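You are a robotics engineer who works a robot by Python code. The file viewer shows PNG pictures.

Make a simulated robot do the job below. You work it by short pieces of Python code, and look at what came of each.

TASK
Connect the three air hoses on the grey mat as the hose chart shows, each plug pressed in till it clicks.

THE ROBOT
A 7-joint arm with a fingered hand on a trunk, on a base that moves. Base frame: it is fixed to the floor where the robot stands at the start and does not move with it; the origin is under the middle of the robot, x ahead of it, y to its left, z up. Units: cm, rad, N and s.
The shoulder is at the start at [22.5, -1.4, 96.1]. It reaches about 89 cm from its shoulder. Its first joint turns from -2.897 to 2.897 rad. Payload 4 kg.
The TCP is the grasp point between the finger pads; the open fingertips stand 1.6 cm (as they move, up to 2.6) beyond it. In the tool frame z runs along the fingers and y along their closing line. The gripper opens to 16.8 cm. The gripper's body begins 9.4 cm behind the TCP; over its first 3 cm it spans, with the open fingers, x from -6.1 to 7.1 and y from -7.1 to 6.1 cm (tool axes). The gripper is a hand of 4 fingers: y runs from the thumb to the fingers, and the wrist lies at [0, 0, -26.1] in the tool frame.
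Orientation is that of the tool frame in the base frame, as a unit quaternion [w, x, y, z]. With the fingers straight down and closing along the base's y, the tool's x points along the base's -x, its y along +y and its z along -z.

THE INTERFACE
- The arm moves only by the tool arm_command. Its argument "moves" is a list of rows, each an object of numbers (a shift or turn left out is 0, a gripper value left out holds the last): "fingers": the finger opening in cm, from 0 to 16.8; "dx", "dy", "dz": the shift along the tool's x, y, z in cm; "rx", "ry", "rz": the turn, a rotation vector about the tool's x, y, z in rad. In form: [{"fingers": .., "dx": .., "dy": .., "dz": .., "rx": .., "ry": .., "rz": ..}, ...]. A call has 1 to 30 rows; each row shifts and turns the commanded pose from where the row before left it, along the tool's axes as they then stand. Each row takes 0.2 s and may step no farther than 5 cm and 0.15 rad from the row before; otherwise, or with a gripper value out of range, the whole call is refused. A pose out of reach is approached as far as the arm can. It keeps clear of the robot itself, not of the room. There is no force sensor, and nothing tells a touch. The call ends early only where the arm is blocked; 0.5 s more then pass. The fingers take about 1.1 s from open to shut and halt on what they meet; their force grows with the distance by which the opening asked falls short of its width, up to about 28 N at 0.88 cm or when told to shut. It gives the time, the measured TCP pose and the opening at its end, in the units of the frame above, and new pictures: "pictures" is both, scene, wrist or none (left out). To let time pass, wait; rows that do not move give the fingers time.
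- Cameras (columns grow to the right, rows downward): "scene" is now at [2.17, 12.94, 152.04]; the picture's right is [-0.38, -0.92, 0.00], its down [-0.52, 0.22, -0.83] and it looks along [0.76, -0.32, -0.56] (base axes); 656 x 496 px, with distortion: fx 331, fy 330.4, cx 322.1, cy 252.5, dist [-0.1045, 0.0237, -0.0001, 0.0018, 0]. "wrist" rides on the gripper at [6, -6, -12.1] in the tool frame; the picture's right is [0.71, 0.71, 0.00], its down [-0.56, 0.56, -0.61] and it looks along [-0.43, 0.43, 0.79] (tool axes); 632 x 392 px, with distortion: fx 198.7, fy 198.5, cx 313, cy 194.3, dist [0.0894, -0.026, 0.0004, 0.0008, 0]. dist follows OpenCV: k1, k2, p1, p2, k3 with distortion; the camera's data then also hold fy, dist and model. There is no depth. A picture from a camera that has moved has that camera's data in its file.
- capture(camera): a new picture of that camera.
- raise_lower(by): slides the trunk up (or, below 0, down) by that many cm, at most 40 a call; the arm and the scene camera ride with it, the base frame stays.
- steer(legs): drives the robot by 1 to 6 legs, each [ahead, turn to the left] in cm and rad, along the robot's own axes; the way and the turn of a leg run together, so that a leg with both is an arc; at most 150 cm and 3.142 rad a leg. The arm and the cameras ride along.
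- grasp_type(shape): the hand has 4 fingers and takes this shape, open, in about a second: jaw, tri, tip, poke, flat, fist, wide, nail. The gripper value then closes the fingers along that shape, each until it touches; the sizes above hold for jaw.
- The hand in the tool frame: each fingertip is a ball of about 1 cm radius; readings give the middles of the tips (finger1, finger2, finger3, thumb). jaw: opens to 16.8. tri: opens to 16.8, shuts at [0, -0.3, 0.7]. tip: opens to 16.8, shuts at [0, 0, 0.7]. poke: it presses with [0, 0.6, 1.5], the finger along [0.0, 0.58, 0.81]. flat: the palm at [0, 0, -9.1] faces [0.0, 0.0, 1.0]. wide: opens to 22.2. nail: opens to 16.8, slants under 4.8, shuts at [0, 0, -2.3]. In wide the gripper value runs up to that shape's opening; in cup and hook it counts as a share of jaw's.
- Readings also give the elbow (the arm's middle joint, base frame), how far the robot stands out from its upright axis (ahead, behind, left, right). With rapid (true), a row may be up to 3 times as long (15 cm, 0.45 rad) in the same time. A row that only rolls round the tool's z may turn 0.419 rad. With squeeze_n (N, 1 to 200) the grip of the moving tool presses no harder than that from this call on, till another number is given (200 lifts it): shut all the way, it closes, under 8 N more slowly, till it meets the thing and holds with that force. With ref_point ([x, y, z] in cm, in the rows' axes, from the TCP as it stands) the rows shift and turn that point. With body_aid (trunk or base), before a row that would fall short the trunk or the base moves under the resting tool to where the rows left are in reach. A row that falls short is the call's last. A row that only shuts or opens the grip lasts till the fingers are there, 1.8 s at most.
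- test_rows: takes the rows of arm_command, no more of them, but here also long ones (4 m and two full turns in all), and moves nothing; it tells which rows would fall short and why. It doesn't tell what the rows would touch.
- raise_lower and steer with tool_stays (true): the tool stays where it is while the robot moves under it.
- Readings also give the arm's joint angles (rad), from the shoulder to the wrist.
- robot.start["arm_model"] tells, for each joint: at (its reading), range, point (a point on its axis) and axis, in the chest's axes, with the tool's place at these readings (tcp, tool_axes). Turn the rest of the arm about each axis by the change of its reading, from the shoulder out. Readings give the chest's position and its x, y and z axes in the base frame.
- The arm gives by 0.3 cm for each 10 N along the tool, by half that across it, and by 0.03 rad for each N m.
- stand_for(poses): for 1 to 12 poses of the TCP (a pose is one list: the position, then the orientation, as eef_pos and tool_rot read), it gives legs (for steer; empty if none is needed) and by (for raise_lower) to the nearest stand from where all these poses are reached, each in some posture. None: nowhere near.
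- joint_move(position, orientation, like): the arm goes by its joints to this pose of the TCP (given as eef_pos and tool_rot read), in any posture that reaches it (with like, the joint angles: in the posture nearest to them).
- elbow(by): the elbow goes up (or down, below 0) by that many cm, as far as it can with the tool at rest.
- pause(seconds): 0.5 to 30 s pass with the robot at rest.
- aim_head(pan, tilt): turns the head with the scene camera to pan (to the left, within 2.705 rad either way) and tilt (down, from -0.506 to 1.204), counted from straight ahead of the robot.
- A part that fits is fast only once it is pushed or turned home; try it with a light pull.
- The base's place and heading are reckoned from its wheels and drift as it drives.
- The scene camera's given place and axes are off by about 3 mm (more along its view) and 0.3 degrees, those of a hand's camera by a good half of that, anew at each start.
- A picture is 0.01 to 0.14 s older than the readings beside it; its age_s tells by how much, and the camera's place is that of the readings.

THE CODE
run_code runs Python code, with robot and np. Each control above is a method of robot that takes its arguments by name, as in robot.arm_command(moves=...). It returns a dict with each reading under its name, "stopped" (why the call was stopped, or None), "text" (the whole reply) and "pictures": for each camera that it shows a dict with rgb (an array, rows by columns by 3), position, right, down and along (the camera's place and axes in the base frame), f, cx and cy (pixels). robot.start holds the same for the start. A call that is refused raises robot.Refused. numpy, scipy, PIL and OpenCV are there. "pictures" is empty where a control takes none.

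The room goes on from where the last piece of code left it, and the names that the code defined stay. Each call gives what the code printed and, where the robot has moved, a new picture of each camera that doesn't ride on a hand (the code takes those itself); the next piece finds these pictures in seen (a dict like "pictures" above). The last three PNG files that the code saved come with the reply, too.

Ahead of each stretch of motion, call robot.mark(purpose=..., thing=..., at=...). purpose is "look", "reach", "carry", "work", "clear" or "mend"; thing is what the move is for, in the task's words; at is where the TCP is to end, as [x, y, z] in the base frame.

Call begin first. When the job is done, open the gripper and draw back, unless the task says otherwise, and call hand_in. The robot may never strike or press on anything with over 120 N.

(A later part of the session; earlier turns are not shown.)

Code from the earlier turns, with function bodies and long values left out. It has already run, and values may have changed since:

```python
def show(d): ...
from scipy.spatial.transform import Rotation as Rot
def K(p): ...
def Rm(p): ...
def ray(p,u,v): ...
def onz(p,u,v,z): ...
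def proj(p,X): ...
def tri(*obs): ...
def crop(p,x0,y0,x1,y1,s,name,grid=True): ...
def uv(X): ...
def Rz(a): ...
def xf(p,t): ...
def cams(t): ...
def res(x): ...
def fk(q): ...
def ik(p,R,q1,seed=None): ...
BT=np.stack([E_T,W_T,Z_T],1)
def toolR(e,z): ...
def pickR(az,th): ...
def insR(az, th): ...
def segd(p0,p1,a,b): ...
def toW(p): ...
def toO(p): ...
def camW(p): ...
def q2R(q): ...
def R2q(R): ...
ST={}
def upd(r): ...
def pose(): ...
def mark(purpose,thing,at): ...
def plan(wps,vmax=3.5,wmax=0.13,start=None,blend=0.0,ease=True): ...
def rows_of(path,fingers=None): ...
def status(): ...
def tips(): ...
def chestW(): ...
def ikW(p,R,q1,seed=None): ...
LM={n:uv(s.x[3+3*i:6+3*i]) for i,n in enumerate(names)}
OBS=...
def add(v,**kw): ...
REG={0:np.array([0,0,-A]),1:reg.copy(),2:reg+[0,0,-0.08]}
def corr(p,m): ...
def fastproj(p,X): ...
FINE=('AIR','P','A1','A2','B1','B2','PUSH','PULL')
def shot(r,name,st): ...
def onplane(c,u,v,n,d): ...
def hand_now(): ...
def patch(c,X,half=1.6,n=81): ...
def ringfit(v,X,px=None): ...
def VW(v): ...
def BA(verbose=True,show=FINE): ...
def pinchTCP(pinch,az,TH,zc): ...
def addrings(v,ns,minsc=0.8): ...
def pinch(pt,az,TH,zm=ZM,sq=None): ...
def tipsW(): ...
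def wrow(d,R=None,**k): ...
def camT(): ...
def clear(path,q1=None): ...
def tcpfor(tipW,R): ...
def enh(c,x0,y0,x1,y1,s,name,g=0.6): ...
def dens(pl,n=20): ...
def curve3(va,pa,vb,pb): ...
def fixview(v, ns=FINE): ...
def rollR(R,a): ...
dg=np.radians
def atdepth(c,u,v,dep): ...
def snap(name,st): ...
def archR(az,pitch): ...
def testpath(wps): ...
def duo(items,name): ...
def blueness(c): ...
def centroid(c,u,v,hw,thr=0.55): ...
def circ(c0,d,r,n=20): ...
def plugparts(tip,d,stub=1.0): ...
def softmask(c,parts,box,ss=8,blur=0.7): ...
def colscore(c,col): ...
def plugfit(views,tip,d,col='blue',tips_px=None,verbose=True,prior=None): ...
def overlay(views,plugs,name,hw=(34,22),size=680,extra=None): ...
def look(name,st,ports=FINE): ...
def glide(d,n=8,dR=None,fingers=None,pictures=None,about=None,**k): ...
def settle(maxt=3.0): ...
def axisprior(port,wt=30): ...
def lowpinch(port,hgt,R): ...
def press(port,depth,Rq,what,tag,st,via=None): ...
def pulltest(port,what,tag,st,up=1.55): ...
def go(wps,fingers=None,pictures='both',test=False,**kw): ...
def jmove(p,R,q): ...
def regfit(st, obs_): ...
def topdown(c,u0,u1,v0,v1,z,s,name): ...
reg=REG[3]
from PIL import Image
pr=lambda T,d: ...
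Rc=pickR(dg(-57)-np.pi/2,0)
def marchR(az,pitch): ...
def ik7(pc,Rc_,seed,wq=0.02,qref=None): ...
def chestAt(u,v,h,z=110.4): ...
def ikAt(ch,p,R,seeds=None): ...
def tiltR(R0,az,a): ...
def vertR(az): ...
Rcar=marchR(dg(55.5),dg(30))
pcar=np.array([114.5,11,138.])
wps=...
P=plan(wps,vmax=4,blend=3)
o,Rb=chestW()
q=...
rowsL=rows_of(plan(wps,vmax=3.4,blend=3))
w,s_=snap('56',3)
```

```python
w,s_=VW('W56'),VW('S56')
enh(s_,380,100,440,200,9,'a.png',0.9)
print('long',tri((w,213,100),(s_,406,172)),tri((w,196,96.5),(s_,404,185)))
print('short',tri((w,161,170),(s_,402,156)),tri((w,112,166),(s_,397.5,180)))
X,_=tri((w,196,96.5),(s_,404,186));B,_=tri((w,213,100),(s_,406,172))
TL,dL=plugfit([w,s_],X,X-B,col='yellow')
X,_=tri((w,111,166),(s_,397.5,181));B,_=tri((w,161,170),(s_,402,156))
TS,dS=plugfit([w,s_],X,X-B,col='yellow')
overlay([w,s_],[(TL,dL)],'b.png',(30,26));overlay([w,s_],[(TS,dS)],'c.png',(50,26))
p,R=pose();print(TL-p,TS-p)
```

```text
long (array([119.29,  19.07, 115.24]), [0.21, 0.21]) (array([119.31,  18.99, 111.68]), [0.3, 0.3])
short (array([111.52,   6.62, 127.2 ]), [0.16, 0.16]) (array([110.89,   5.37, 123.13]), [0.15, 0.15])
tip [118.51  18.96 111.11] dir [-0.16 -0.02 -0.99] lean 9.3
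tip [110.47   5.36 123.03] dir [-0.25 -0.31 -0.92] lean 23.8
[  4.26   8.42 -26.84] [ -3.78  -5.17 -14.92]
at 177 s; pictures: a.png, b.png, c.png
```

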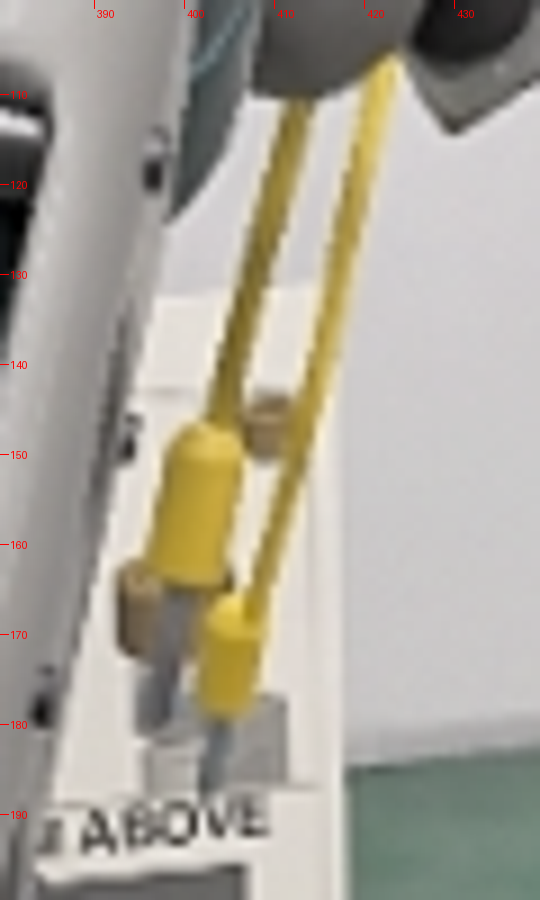

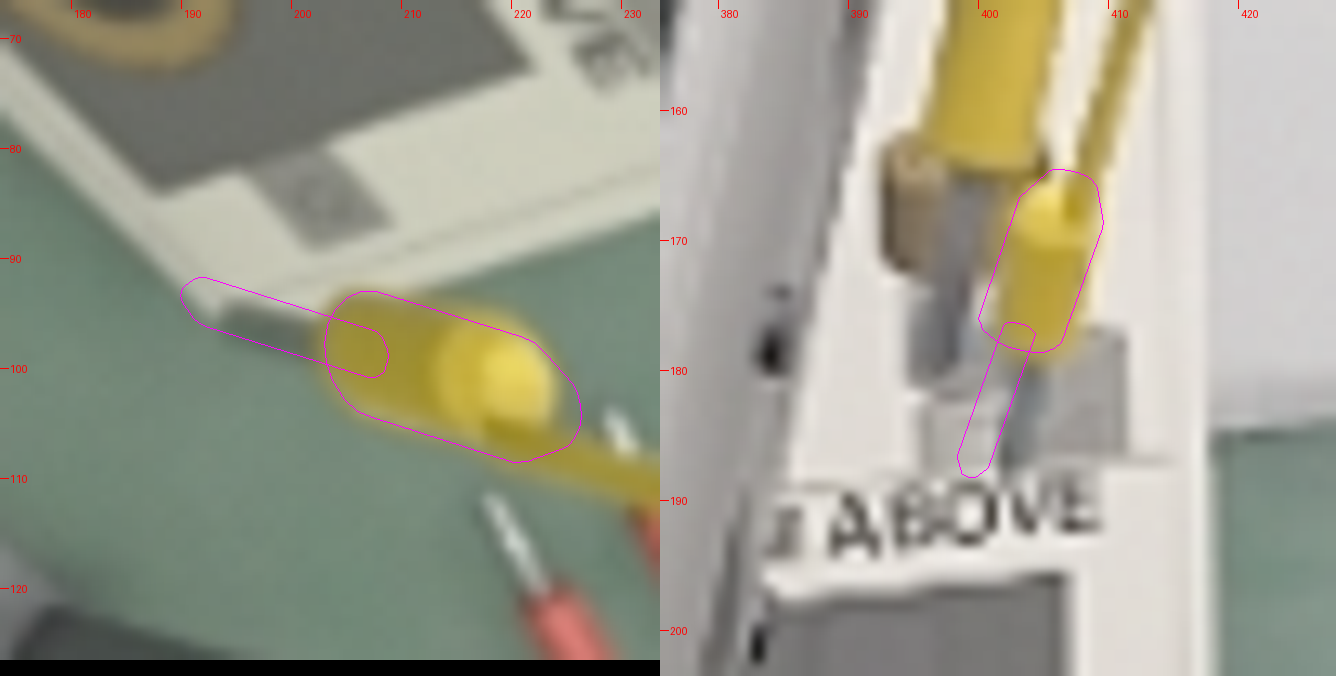

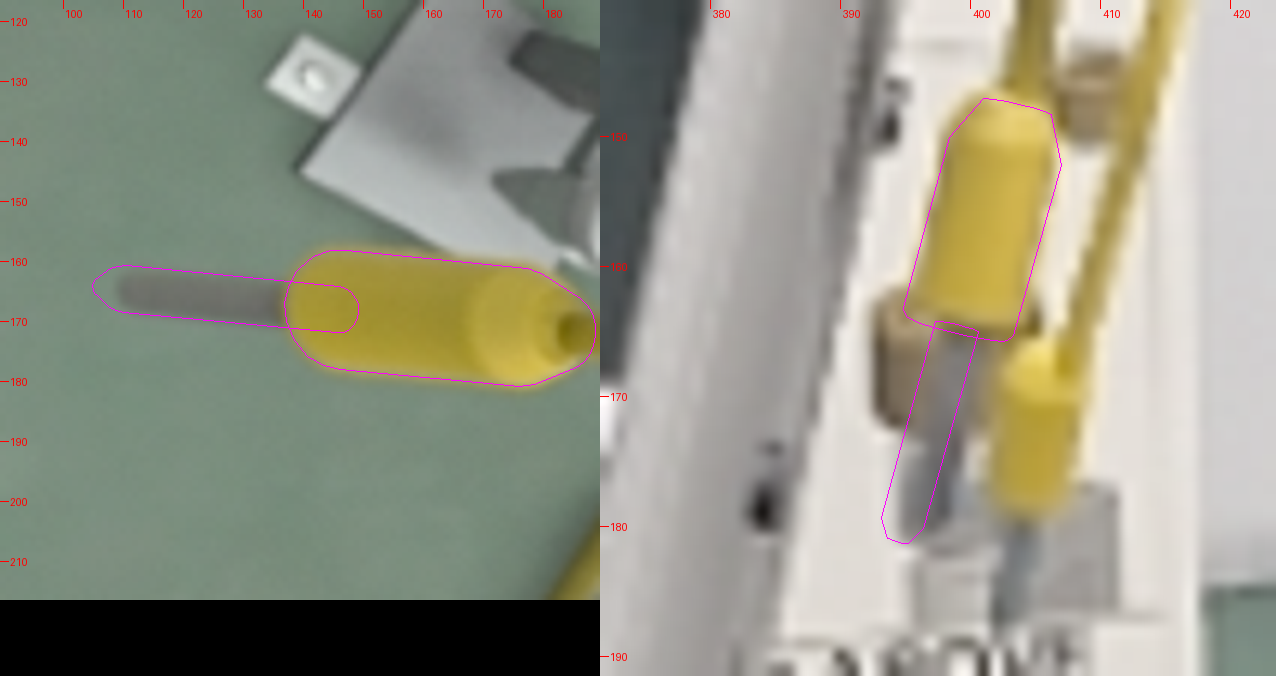

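```python
w,s_=snap('57',3)
enh(w,170,70,260,130,10,'a.png',0.9)
enh(s_,380,130,430,200,12,'b.png',0.9)
print(ST['stands out'])
```

```text
[56.1, 25.6, 26.7, 26.7]
at 181 s; pictures: a.png, b.png
```

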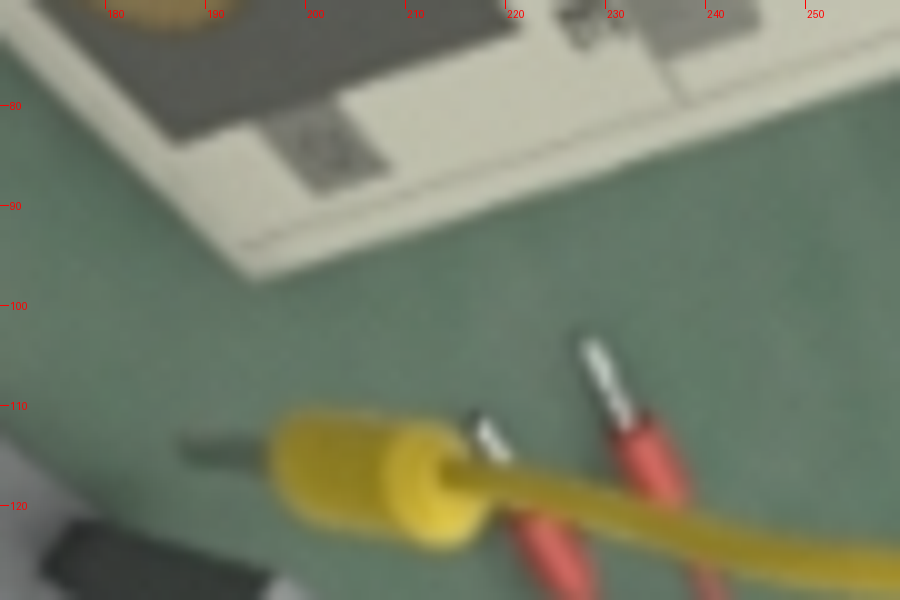

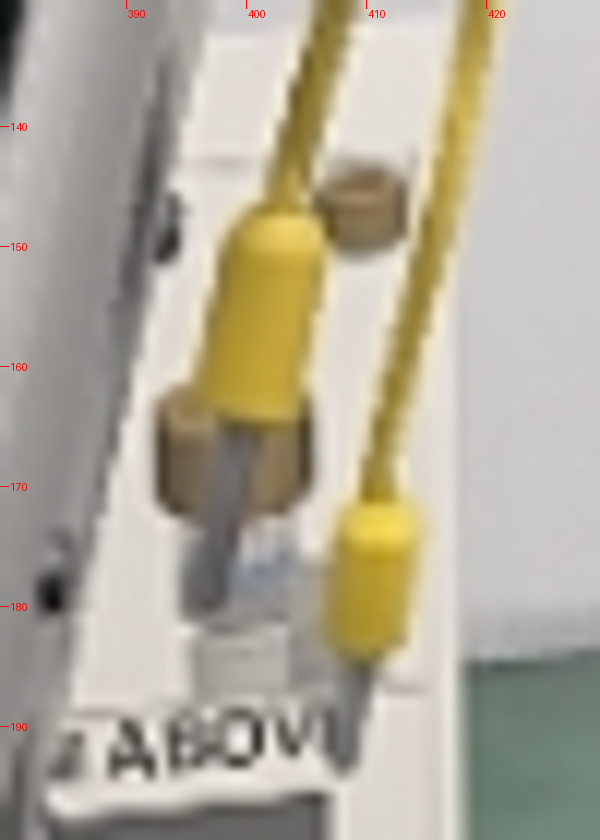

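```python
def sim_legs(s,legs):
    x,y,h=s
    for a,t in legs:
        if abs(t)<1e-6: x+=a*np.cos(h);y+=a*np.sin(h)
        else: R_=a/t;x+=R_*(np.sin(h+t)-np.sin(h));y-=R_*(np.cos(h+t)-np.cos(h));h+=t
        print(round(x,1),round(y,1),round(np.degrees(h),1))
    return x,y,h
def baseW():
    b=ST['robot x, y, heading'];return (*toW([b[0],b[1],0])[:2],b[2]+reg[2])
print(baseW())
legs=[[-32,0.9],[20,0.662],[65,0],[93.8,-2.339]]
end=sim_legs(baseW(),legs)
mark('carry','yellow hose',[50,34,138])
r=upd(robot.steer(legs=legs));print(r['text']);print(baseW())
r=upd(robot.aim_head(pan=-0.7,tilt=0.72))
def newstand(n,end):
    global reg
    b=ST['robot x, y, heading'];th=end[2]-b[2];t=np.array(end[:2])-Rz(th)[:2,:2]@np.array(b[:2])
    REG[n]=np.array([t[0],t[1],th]);reg=REG[n]
newstand(4,end);print(baseW());status()
w,s_=snap('58',4)
Image.fromarray(w['rgb']).resize((1264,784),Image.LANCZOS).save('b.png')
Image.fromarray(s_['rgb']).resize((1312,992),Image.LANCZOS).save('a.png')
```

```text
(np.float64(103.17713413293711), np.float64(-43.08413326878879), np.float64(1.5790945018883729))
116.9 -70.8 142.0
98.3 -64.4 180.0
33.3 -64.4 180.0
4.5 3.6 46.0
time_s: 224.9
eef_pos: [47.54, 2.16, 138.03]
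tool_rot: [0.253, 0.837, 0.22, 0.434]
gripper_width: 0.0
shape: jaw
fingertips: [[1.13, -0.05, 0.75], [0.06, 1.22, 0.8], [-1.1, -0.02, 0.77], [-0.02, -1.04, 0.85]]
joint angles: [-0.796, 1.262, -0.309, 1.478, 0.211, 0.915, 0.691]
elbow: [1.4, 13.03, 136.24]
trunk travel left (down, up): [-58.8, 0.2]
robot x, y, heading: [-6.84, -5.0, 0.344]
stands out: [56.1, 25.5, 26.7, 26.7]
chest position: [-6.84, -4.8, 110.42]
chest axes: [[0.9422, 0.3351, 0.0], [-0.3351, 0.9422, -0.0001], [0.0, 0.0001, 1.0]]
head pan, tilt: [-0.201, 0.799]
stopped in leg 4: the robot was blocked (the scanner: something stands in the base's way); the commanded pose is now the measured one
(np.float64(2.9001455173978328), np.float64(-2.20797451825299), np.float64(0.8030945018883727))
(np.float64(4.487649208686091), np.float64(3.58225670385481), np.float64(0.802094501888373))
t 226.3 tcp [ 50.1   34.04 138.03] z [ 0.85  0.16 -0.5 ] e [-0.19  0.98  0.  ] w 0.0 q [-0.796, 1.262, -0.309, 1.478, 0.211, 0.915, 0.691] stop None
at 226 s; pictures: scene, b.png, a.png
```

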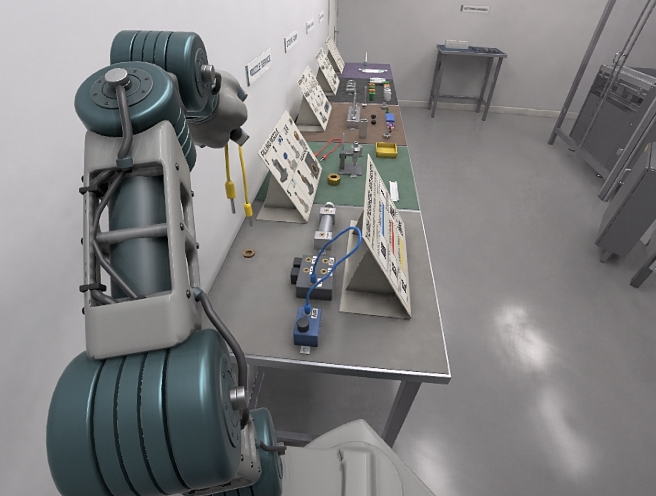

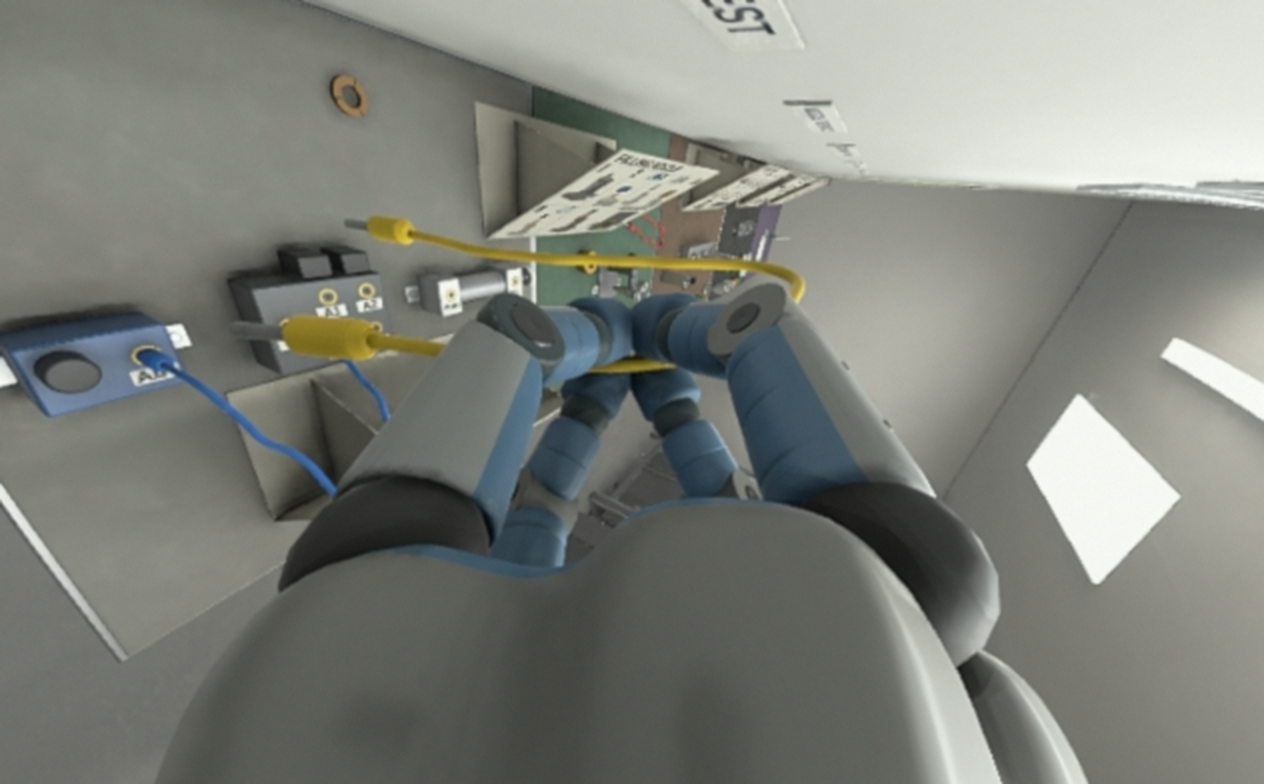

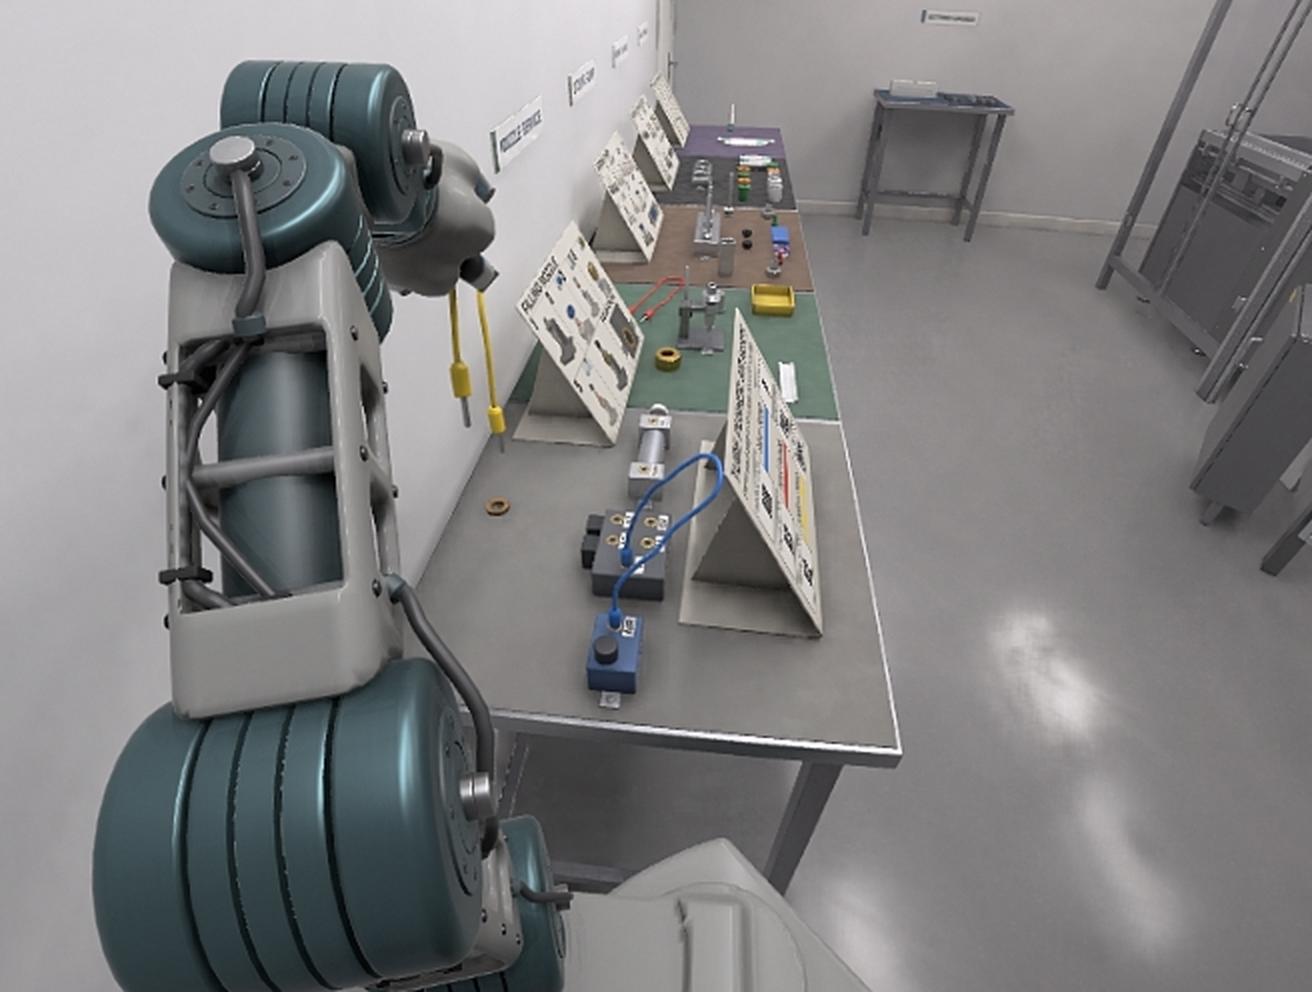

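```python
ob=[('S58',LM[n],np.array(px)) for n,px in dict(A1=(306,270),B1=(323.5,271.5),A2=(309,260),B2=(325.5,261),PUSH=(324,234.5),PULL=(327.5,210.5)).items()]
ob+=[('W58',LM[n],np.array(px)) for n,px in dict(A1=(164,148.5),A2=(183.5,145.5),PUSH=(225,147.5),AIR=(73,178)).items()]
regfit(4,ob);reg=REG[4]
w,s_=look('59',4)
ob=[(v,LM[n],OBS[n][v]) for n in FINE for v in('S59','W59') if v in OBS[n]]
print(len(ob));print(baseW());status()
enh(s_,280,190,380,350,6,'a.png',0.9)
enh(w,60,90,280,220,6,'b.png',0.9)
```

```text
reg [ 8.41 11.36 27.49] res [ 0.5  0.2  0.5  0.2 -0.1 -0.2  0.3  0.2 -1.5  0.4 -0.2 -0.2  0.   0.1
 -0.   0.2  0.6  0.4 -0.  -0.6]
rings [[], ['A1', 'A2', 'B1']]
3
(np.float64(4.652666949511734), np.float64(3.762963733314095), np.float64(0.823679776310424))
t 226.3 tcp [ 49.6   35.2  138.03] z [ 0.85  0.18 -0.5 ] e [-0.21  0.98  0.  ] w 0.0 q [-0.796, 1.262, -0.309, 1.478, 0.211, 0.915, 0.691] stop None
at 229 s; pictures: a.png, b.png
```

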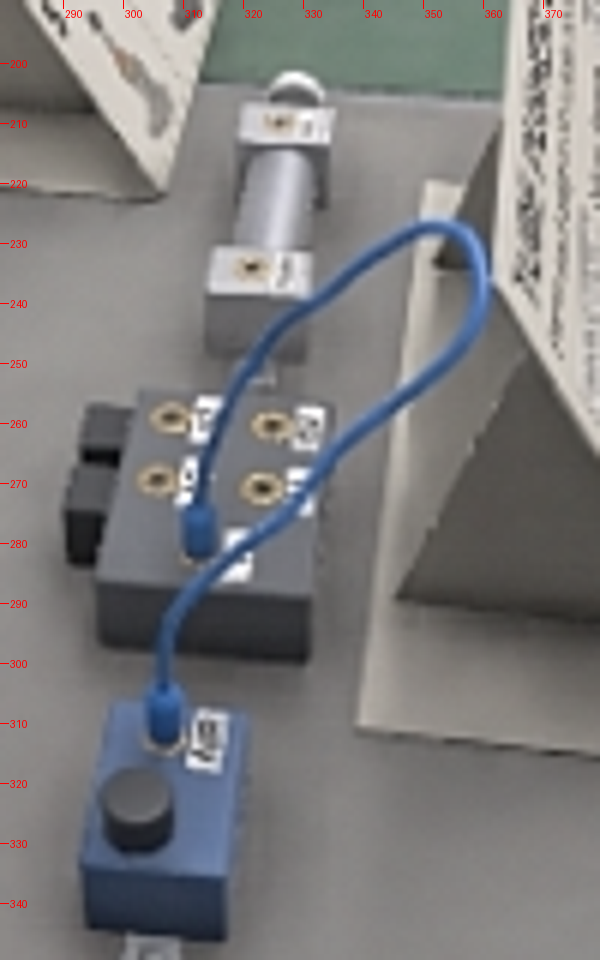

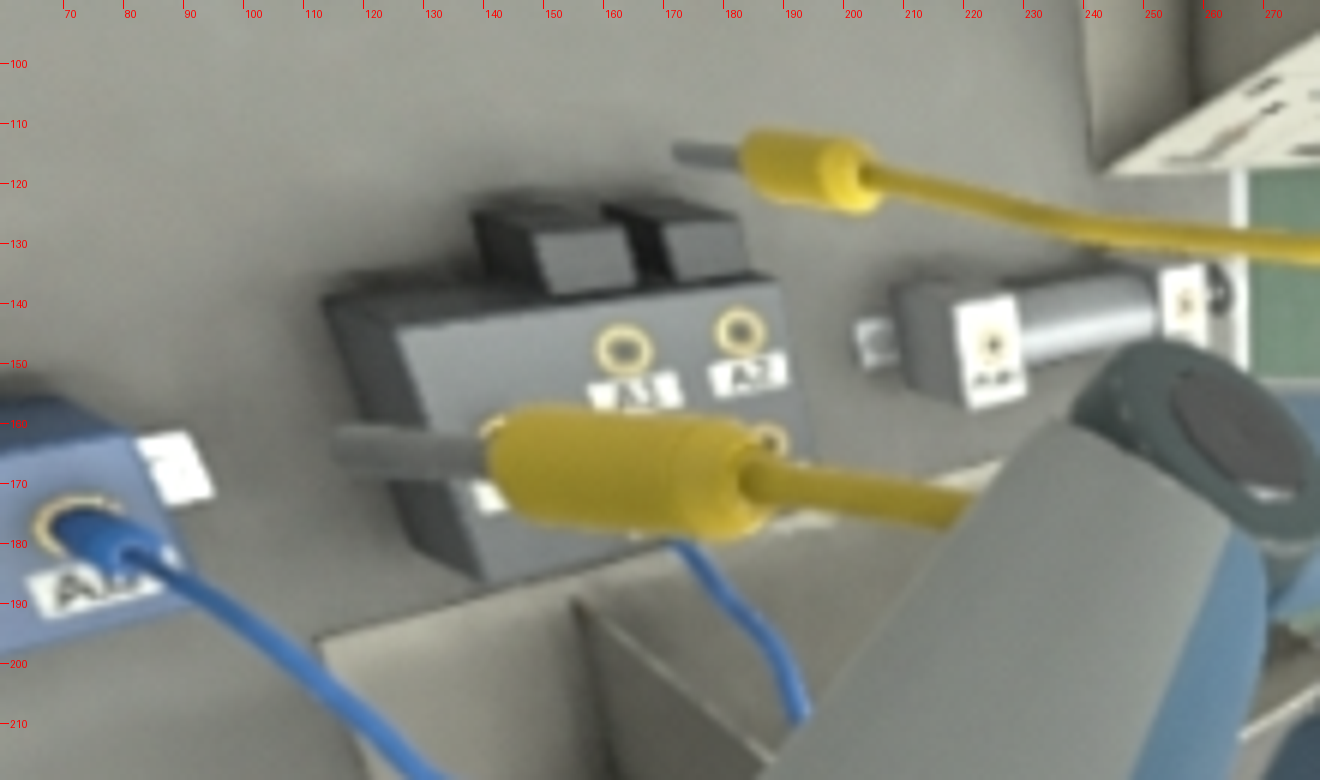

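```python
ob=[]
for v,dd in(('S59',dict(A1=(305.7,269.5),B1=(323.3,270.6),A2=(307.8,259),B2=(325,260.3),PUSH=(321.4,234),PULL=(326,209.9))),('W59',dict(A1=(163.5,147.8),A2=(183,144.8),PUSH=(225,146.6),PULL=(257,139.8)))):
    for n,px in dd.items():
        try:
            q,sc=ringfit(v,LM[n],np.array(px)-0.5)
        except Exception as e: print(e);q=np.array(px)-0.5;sc=0
        print(v,n,np.round(q,1),round(sc,2))
        if np.linalg.norm(q-(np.array(px)-0.5))>1.2: q=np.array(px)-0.5
        OBS[n][v]=q;ob.append((v,LM[n],q))
regfit(4,ob);reg=REG[4]
fixview('S59');fixview('W59')
w,s_=VW('W59'),VW('S59')
for v,X,q in ob: print(v,(fastproj(VW(v),X)[0]-q).round(1),end=' ')
enh(s_,215,150,275,240,9,'a.png',0.9)
status();print(baseW())
```

```text
S59 A1 [305.9 269.5] 0.53
S59 B1 [323.1 270.8] 0.63
S59 A2 [308.1 259.1] 0.53
S59 B2 [324.9 260.5] 0.47
S59 PUSH [321.6 234.4] 0.43
S59 PULL [326.2 209.8] 0.27
W59 A1 [163.7 148.1] 0.81
W59 A2 [183. 145.] 0.77
W59 PUSH [225.  147.2] 0.43
W59 PULL [257.5 140.3] 0.26
reg [ 8.21 11.97 26.64] res [-0.1  0.7  0.3  0.7 -0.1  0.6  0.   0.4 -0.4  0.4 -0.7  0.4  0.2 -0.3
  0.4 -0.2  1.   0.4  1.4  0.5]
S59 [0.  0.2] S59 [0.4 0.2] S59 [0.  0.1] S59 [ 0.2 -0.1] S59 [-0.3 -0.1] S59 [-0.5 -0.1] W59 [-0.5 -0.2] W59 [-0.3 -0.2] W59 [0.5 0.3] W59 [0.8 0.3] t 226.3 tcp [ 49.74  35.21 138.03] z [ 0.85  0.17 -0.5 ] e [-0.19  0.98  0.  ] w 0.0 q [-0.796, 1.262, -0.309, 1.478, 0.211, 0.915, 0.691] stop None
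(np.float64(4.339485830879141), np.float64(4.43332503339553), np.float64(0.8089196247425404))
at 229 s; pictures: a.png
```

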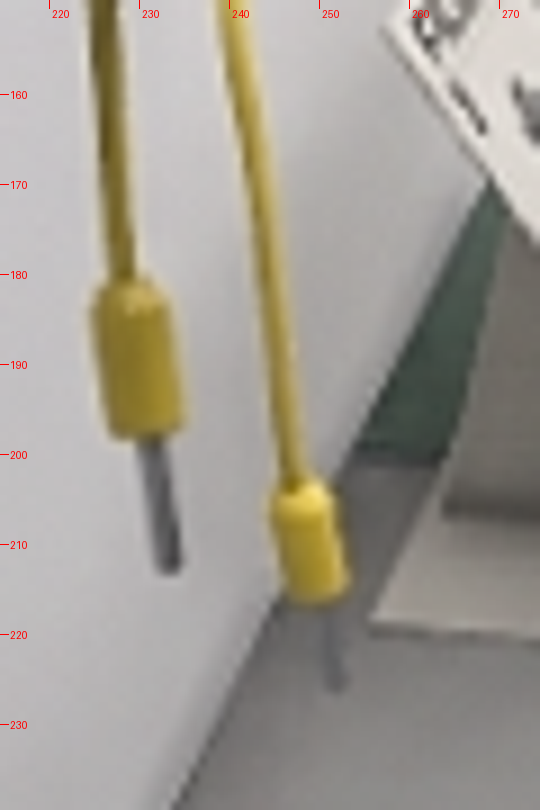

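```python
def fit2(w,s_,wb,wt,sb,st_,col='yellow'):
    X,e1=tri((w,*wt),(s_,*st_));B,e2=tri((w,*wb),(s_,*sb));print('tri',X,e1,B,e2)
    return plugfit([w,s_],X,X-B,col=col,tips_px=[np.array(wt),np.array(st_)])
TL,dL=fit2(w,s_,(194,117),(173,114.7),(249,209.5),(251.8,225))
TS,dS=fit2(w,s_,(164,167.5),(118,164.3),(229.7,189.5),(233.2,211.8))
overlay([w,s_],[(TL,dL)],'b.png',(30,26));overlay([w,s_],[(TS,dS)],'c.png',(50,26))
p,R=pose();print(TL-p,TS-p,(R@BT).T@(TL-p),(R@BT).T@(TS-p))
```

```text
tri [ 55.06  35.3  111.86] [0.03, 0.03] [ 55.56  35.59 115.74] [0.09, 0.09]
tip [ 55.04  35.28 111.56] dir [-0.12 -0.05 -0.99] lean 7.5
tri [ 43.81  34.03 123.39] [0.01, 0.01] [ 45.08  34.45 127.23] [0.05, 0.05]
tip [ 43.73  34.   123.14] dir [-0.34 -0.09 -0.94] lean 20.3
[  5.3    0.08 -26.47] [ -6.01  -1.2  -14.89] [ -0.96 -20.4   17.65] [ -0.03 -15.97   2.06]
at 229 s; pictures: b.png, c.png
```

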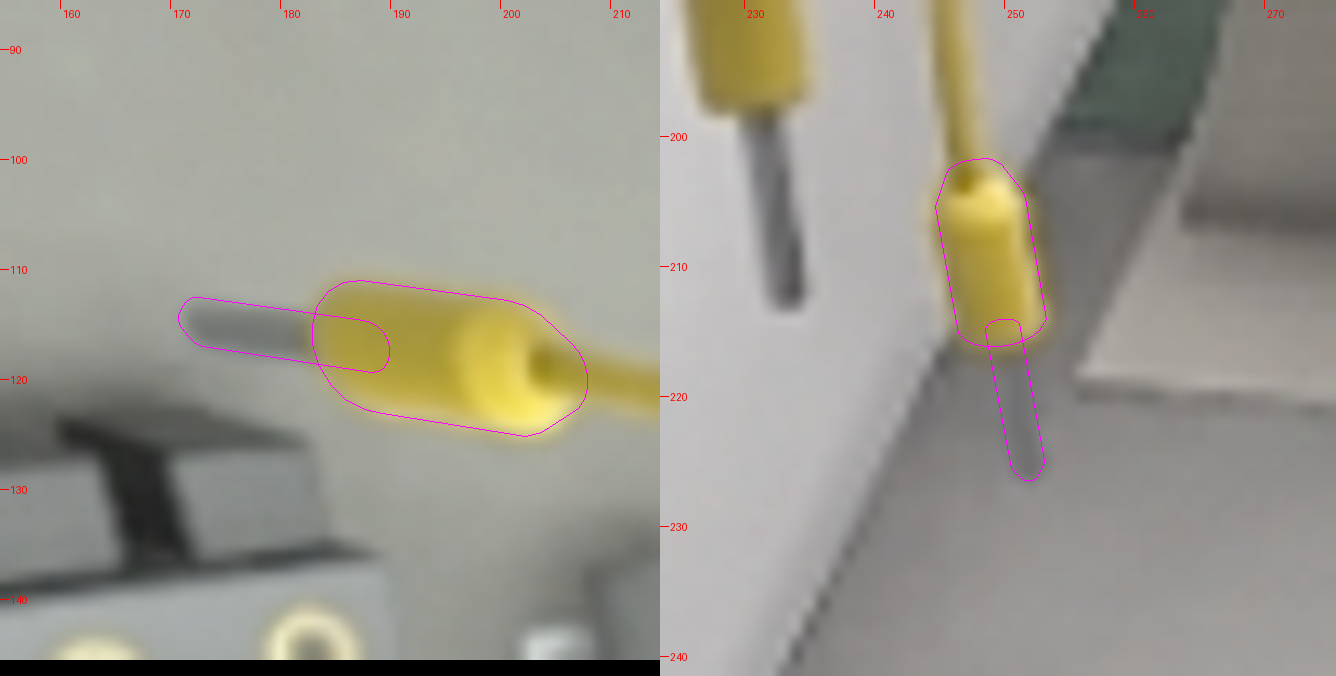

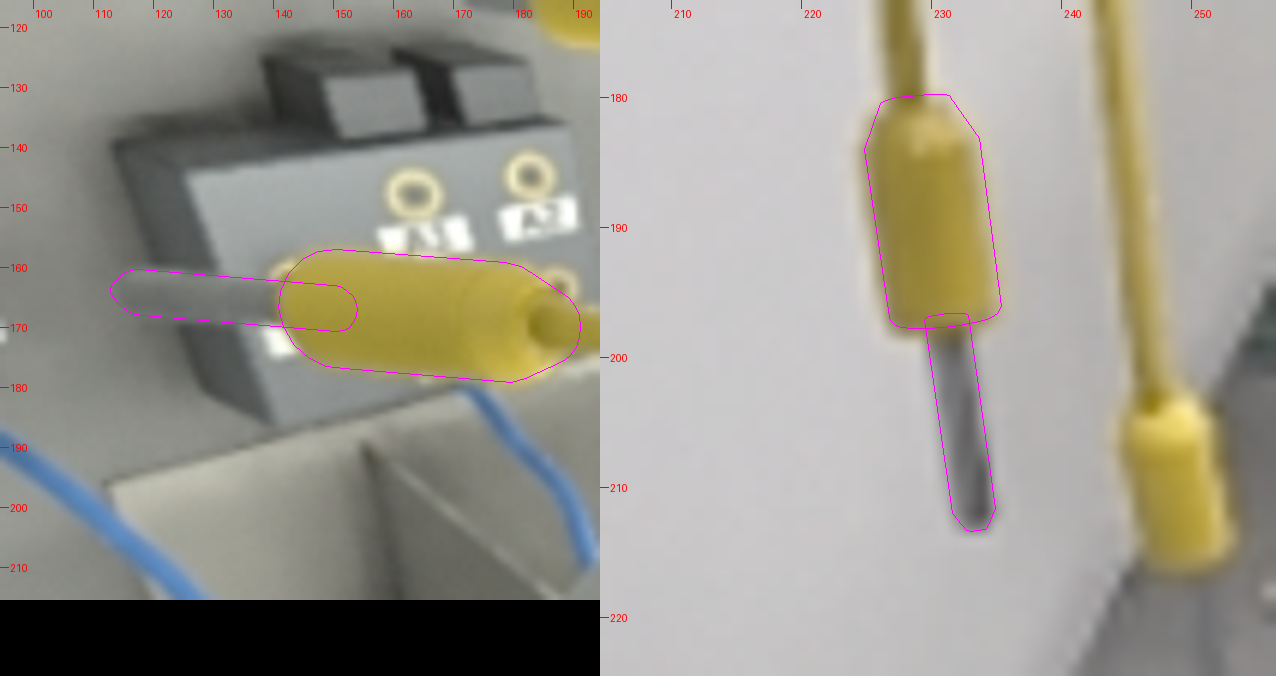

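```python
def mj(p1,R1,n,fingers=None,bulge=None,run=True,**k):
    p,R=pose();p1=np.array(p1,float);R1=R if R1 is None else R1
    t=np.linspace(0,1,n+1);s=t**3*(10-15*t+6*t*t);rv=Rot.from_matrix(R1@R.T).as_rotvec()
    b=np.zeros(3) if bulge is None else np.array(bulge,float)
    path=[(p+(p1-p)*x+b*4*x*(1-x),Rot.from_rotvec(rv*x).as_matrix()@R) for x in s]
    rows=rows_of(path,fingers);tx=robot.test_rows(moves=rows)['text']
    if not tx.startswith('every row') or not run: print(tx);return None
    r=upd(robot.arm_command(moves=rows,**k))
    if r['stopped']: print(r['text'])
    status();return r
p,R=pose();offL=(R@BT).T@(TL-p);offS=(R@BT).T@(TS-p)
R1=marchR(dg(-15),dg(30));p1=LM['PUSH']+[0,0,2.0]-R1@BT@offL;print(p1)
mark('carry','yellow hose plug to PUSH',p1-[0,0,3])
mj(p1,R1,17,bulge=[0,1,2]);
```

```text
[ 74.29  24.12 119.88]
t 232.5 tcp [ 74.33  24.03 119.69] z [ 0.84 -0.22 -0.5 ] e [0.25 0.97 0.01] w 0.0 q [-0.511, 1.127, 0.328, 1.417, 0.412, 0.363, 0.871] stop None
at 232 s; pictures: scene
```

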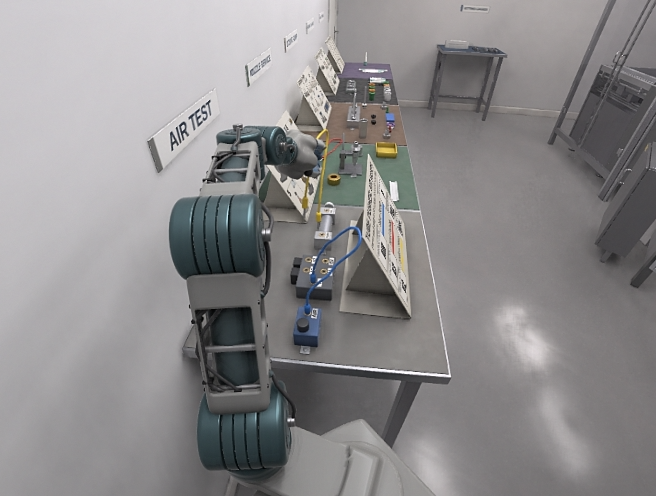

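```python
w,s_=look('60',4)
p,R=pose();TLp=p+R@BT@offL
overlay([w,s_],[(TLp,np.array([-0.12,0.0,-0.99]))],'a.png',(40,30),extra=[LM['PUSH']])
Image.fromarray(w['rgb']).resize((1264,784),Image.LANCZOS).save('b.png')
Image.fromarray(s_['rgb']).resize((1312,992),Image.LANCZOS).save('c.png')
```

```text
rings [['A2', 'B1', 'B2', 'PUSH'], ['A1', 'A2', 'B1']]
at 234 s; pictures: a.png, b.png, c.png
```

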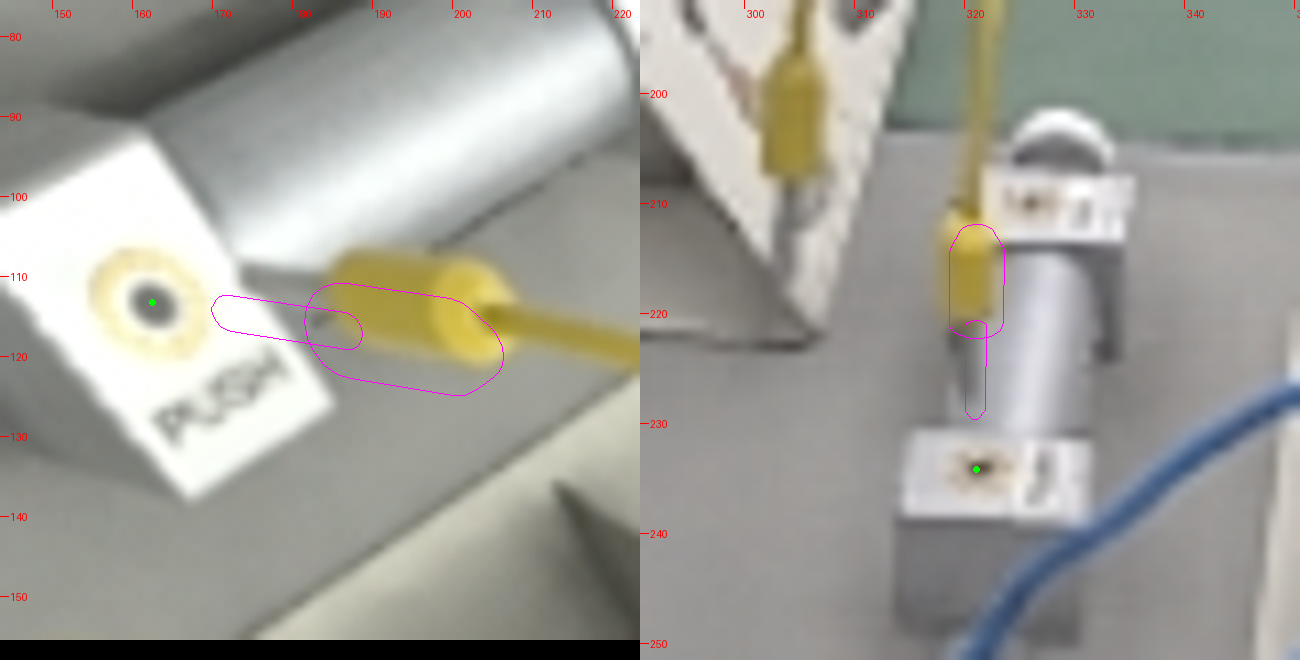

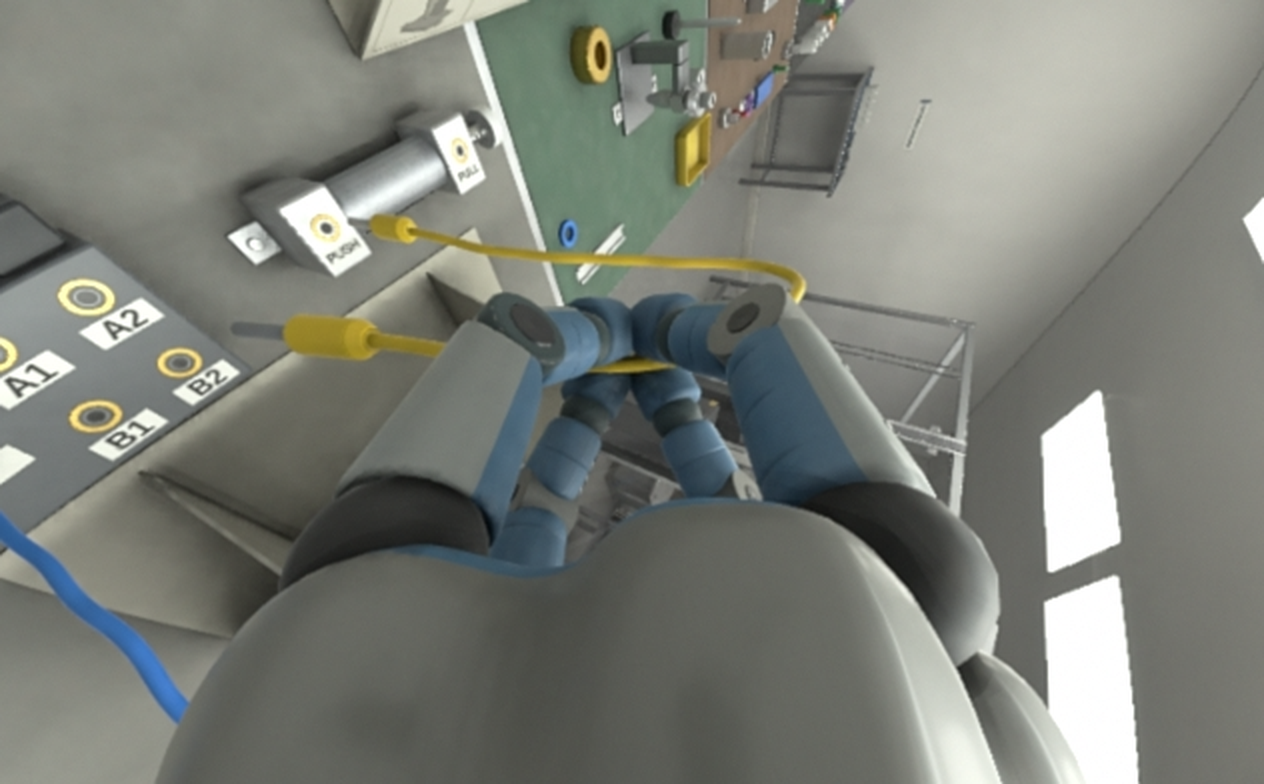

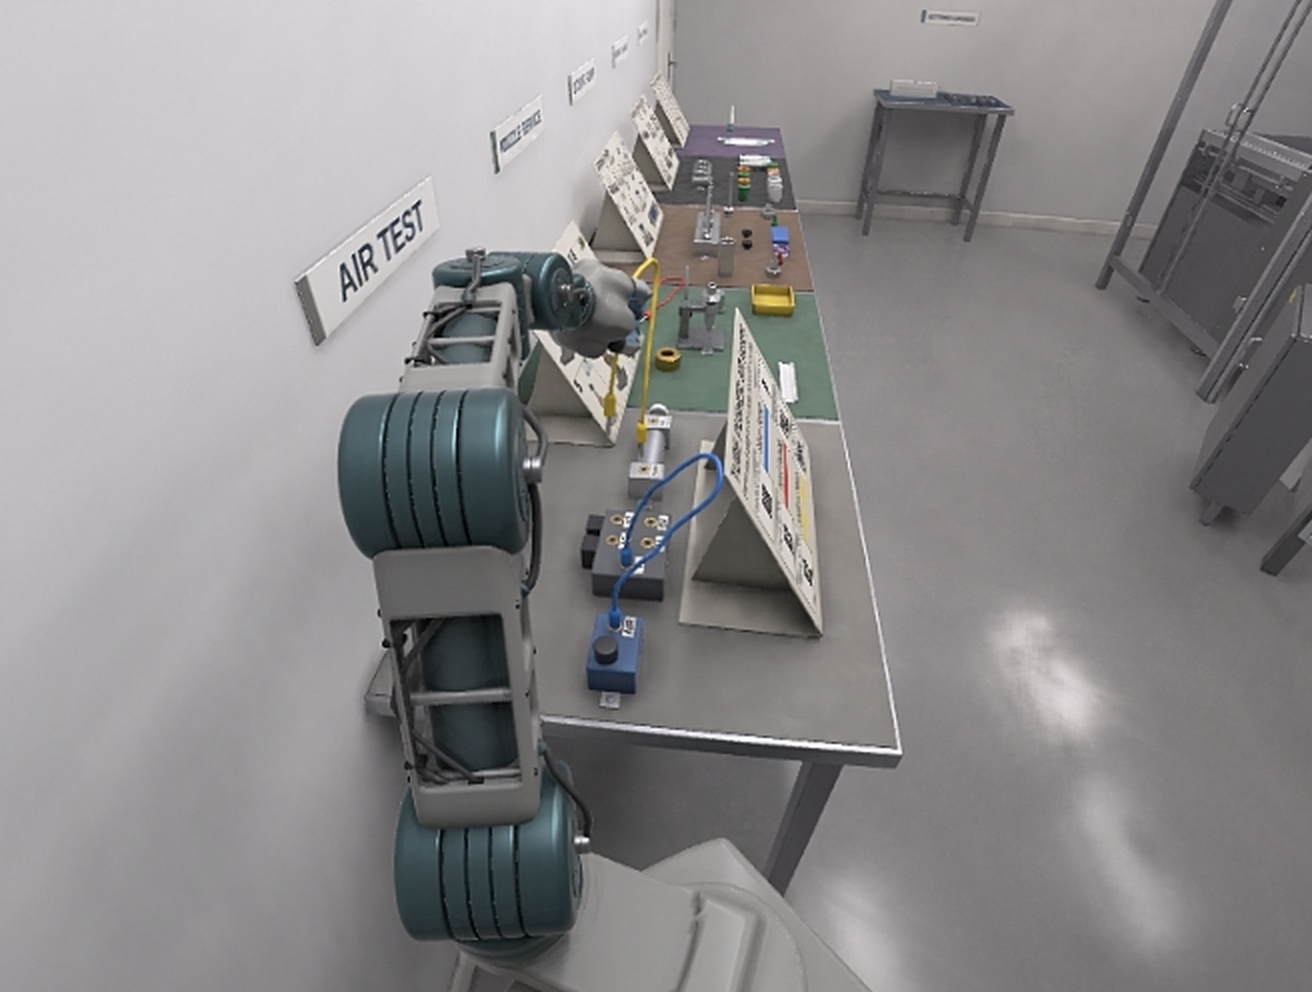

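```python
d0=Rz(dg(-26))@dL
TL,dL2=plugfit([w,s_],TLp+[0.3,0.2,0.1],d0,col='yellow',prior=lambda T,d:(d-d0)*60)
overlay([w,s_],[(TL,dL2)],'a.png',(30,20),extra=[LM['PUSH']])
print(TL-LM['PUSH'])
```

```text
tip [79.66 22.27 93.41] dir [-0.13  0.01 -0.99] lean 7.5
[0.7  0.39 2.02]
at 234 s; pictures: a.png
```

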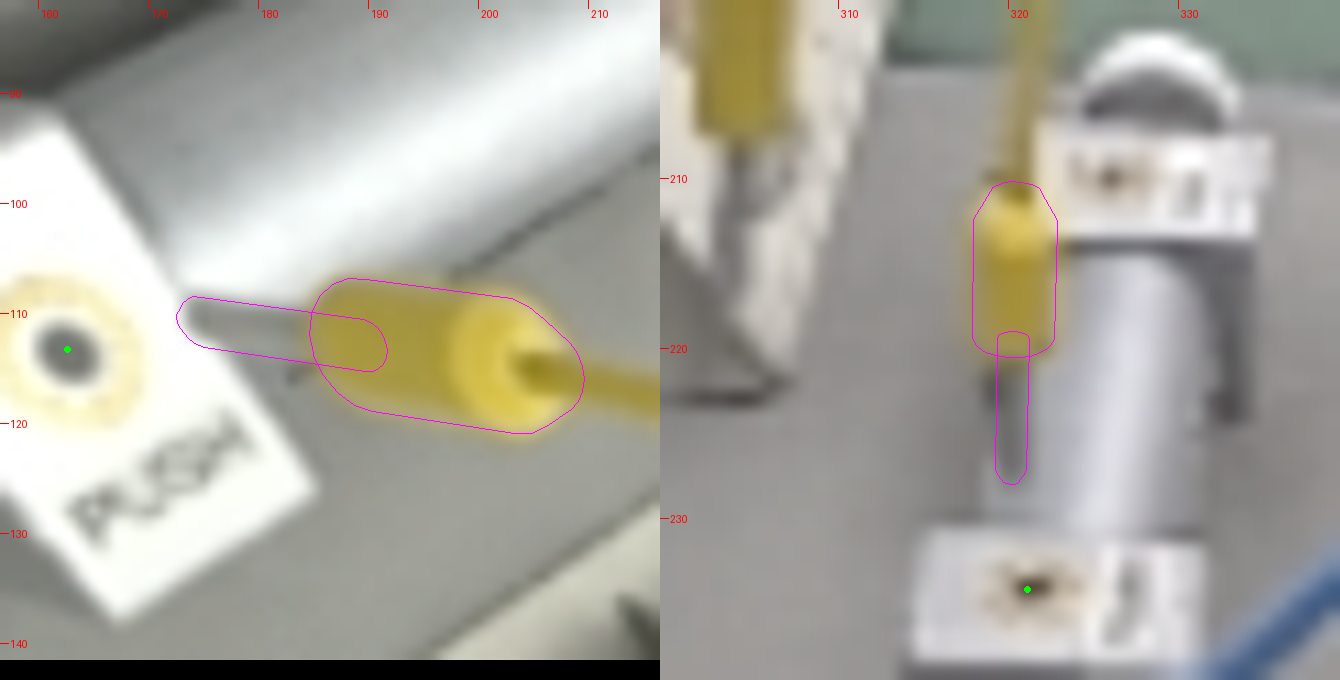

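```python
p0=pose()[0];dd=LM['PUSH']+[0,0,0.55]-TL
mj(p0+dd,None,6)
```

```text
t 239.0 tcp [ 73.51  23.69 118.35] z [ 0.83 -0.22 -0.5 ] e [0.26 0.97 0.  ] w 0.0 q [-0.536, 1.155, 0.319, 1.473, 0.408, 0.326, 0.89] stop None
at 239 s; pictures: scene
```

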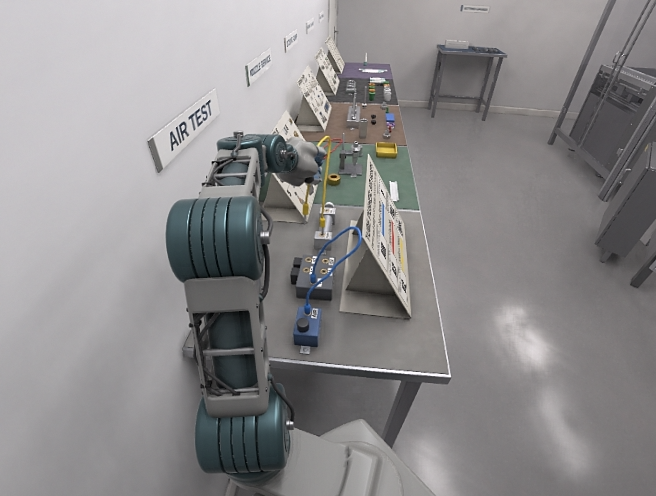

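```python
w,s_=look('61',4)
TL,dL2=plugfit([w,s_],LM['PUSH']+[0,0,0.55],d0,col='yellow',prior=lambda T,d:(d-d0)*60)
overlay([w,s_],[(TL,dL2)],'a.png',(30,20),extra=[LM['PUSH']])
print(TL-LM['PUSH'])
```

```text
rings [['A2', 'B1', 'B2'], ['A1', 'A2', 'B1']]
tip [78.72 22.21 91.88] dir [-0.13  0.01 -0.99] lean 7.4
[-0.24  0.33  0.49]
at 241 s; pictures: a.png
```

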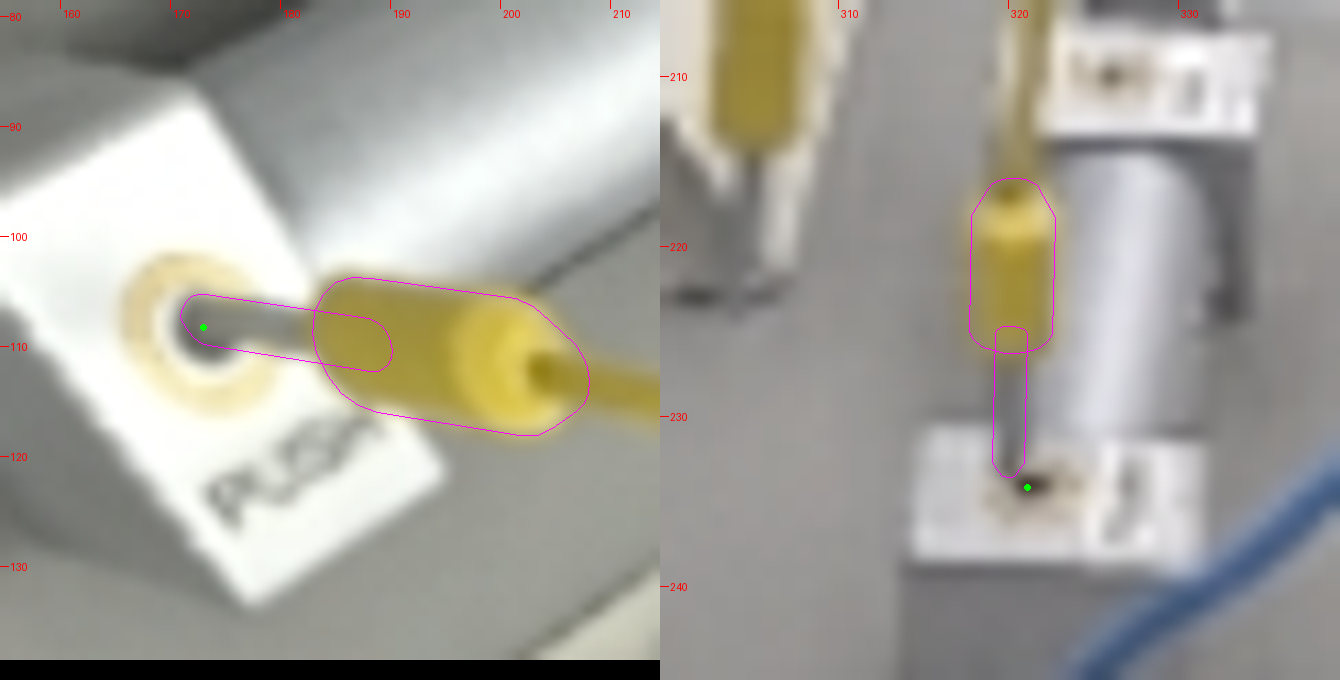

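```python
w,s_=look('62',4)
TL,dL2=plugfit([w,s_],LM['PUSH']+[0,0,0.55],d0,col='yellow',prior=lambda T,d:(d-d0)*60)
overlay([w,s_],[(TL,dL2)],'a.png',(30,20),extra=[LM['PUSH']])
print(TL-LM['PUSH'])
```

```text
rings [['A2', 'B1', 'B2'], ['A1', 'A2', 'B1']]
tip [78.53 21.71 91.95] dir [-0.13  0.   -0.99] lean 7.4
[-0.43 -0.17  0.57]
at 241 s; pictures: a.png
```

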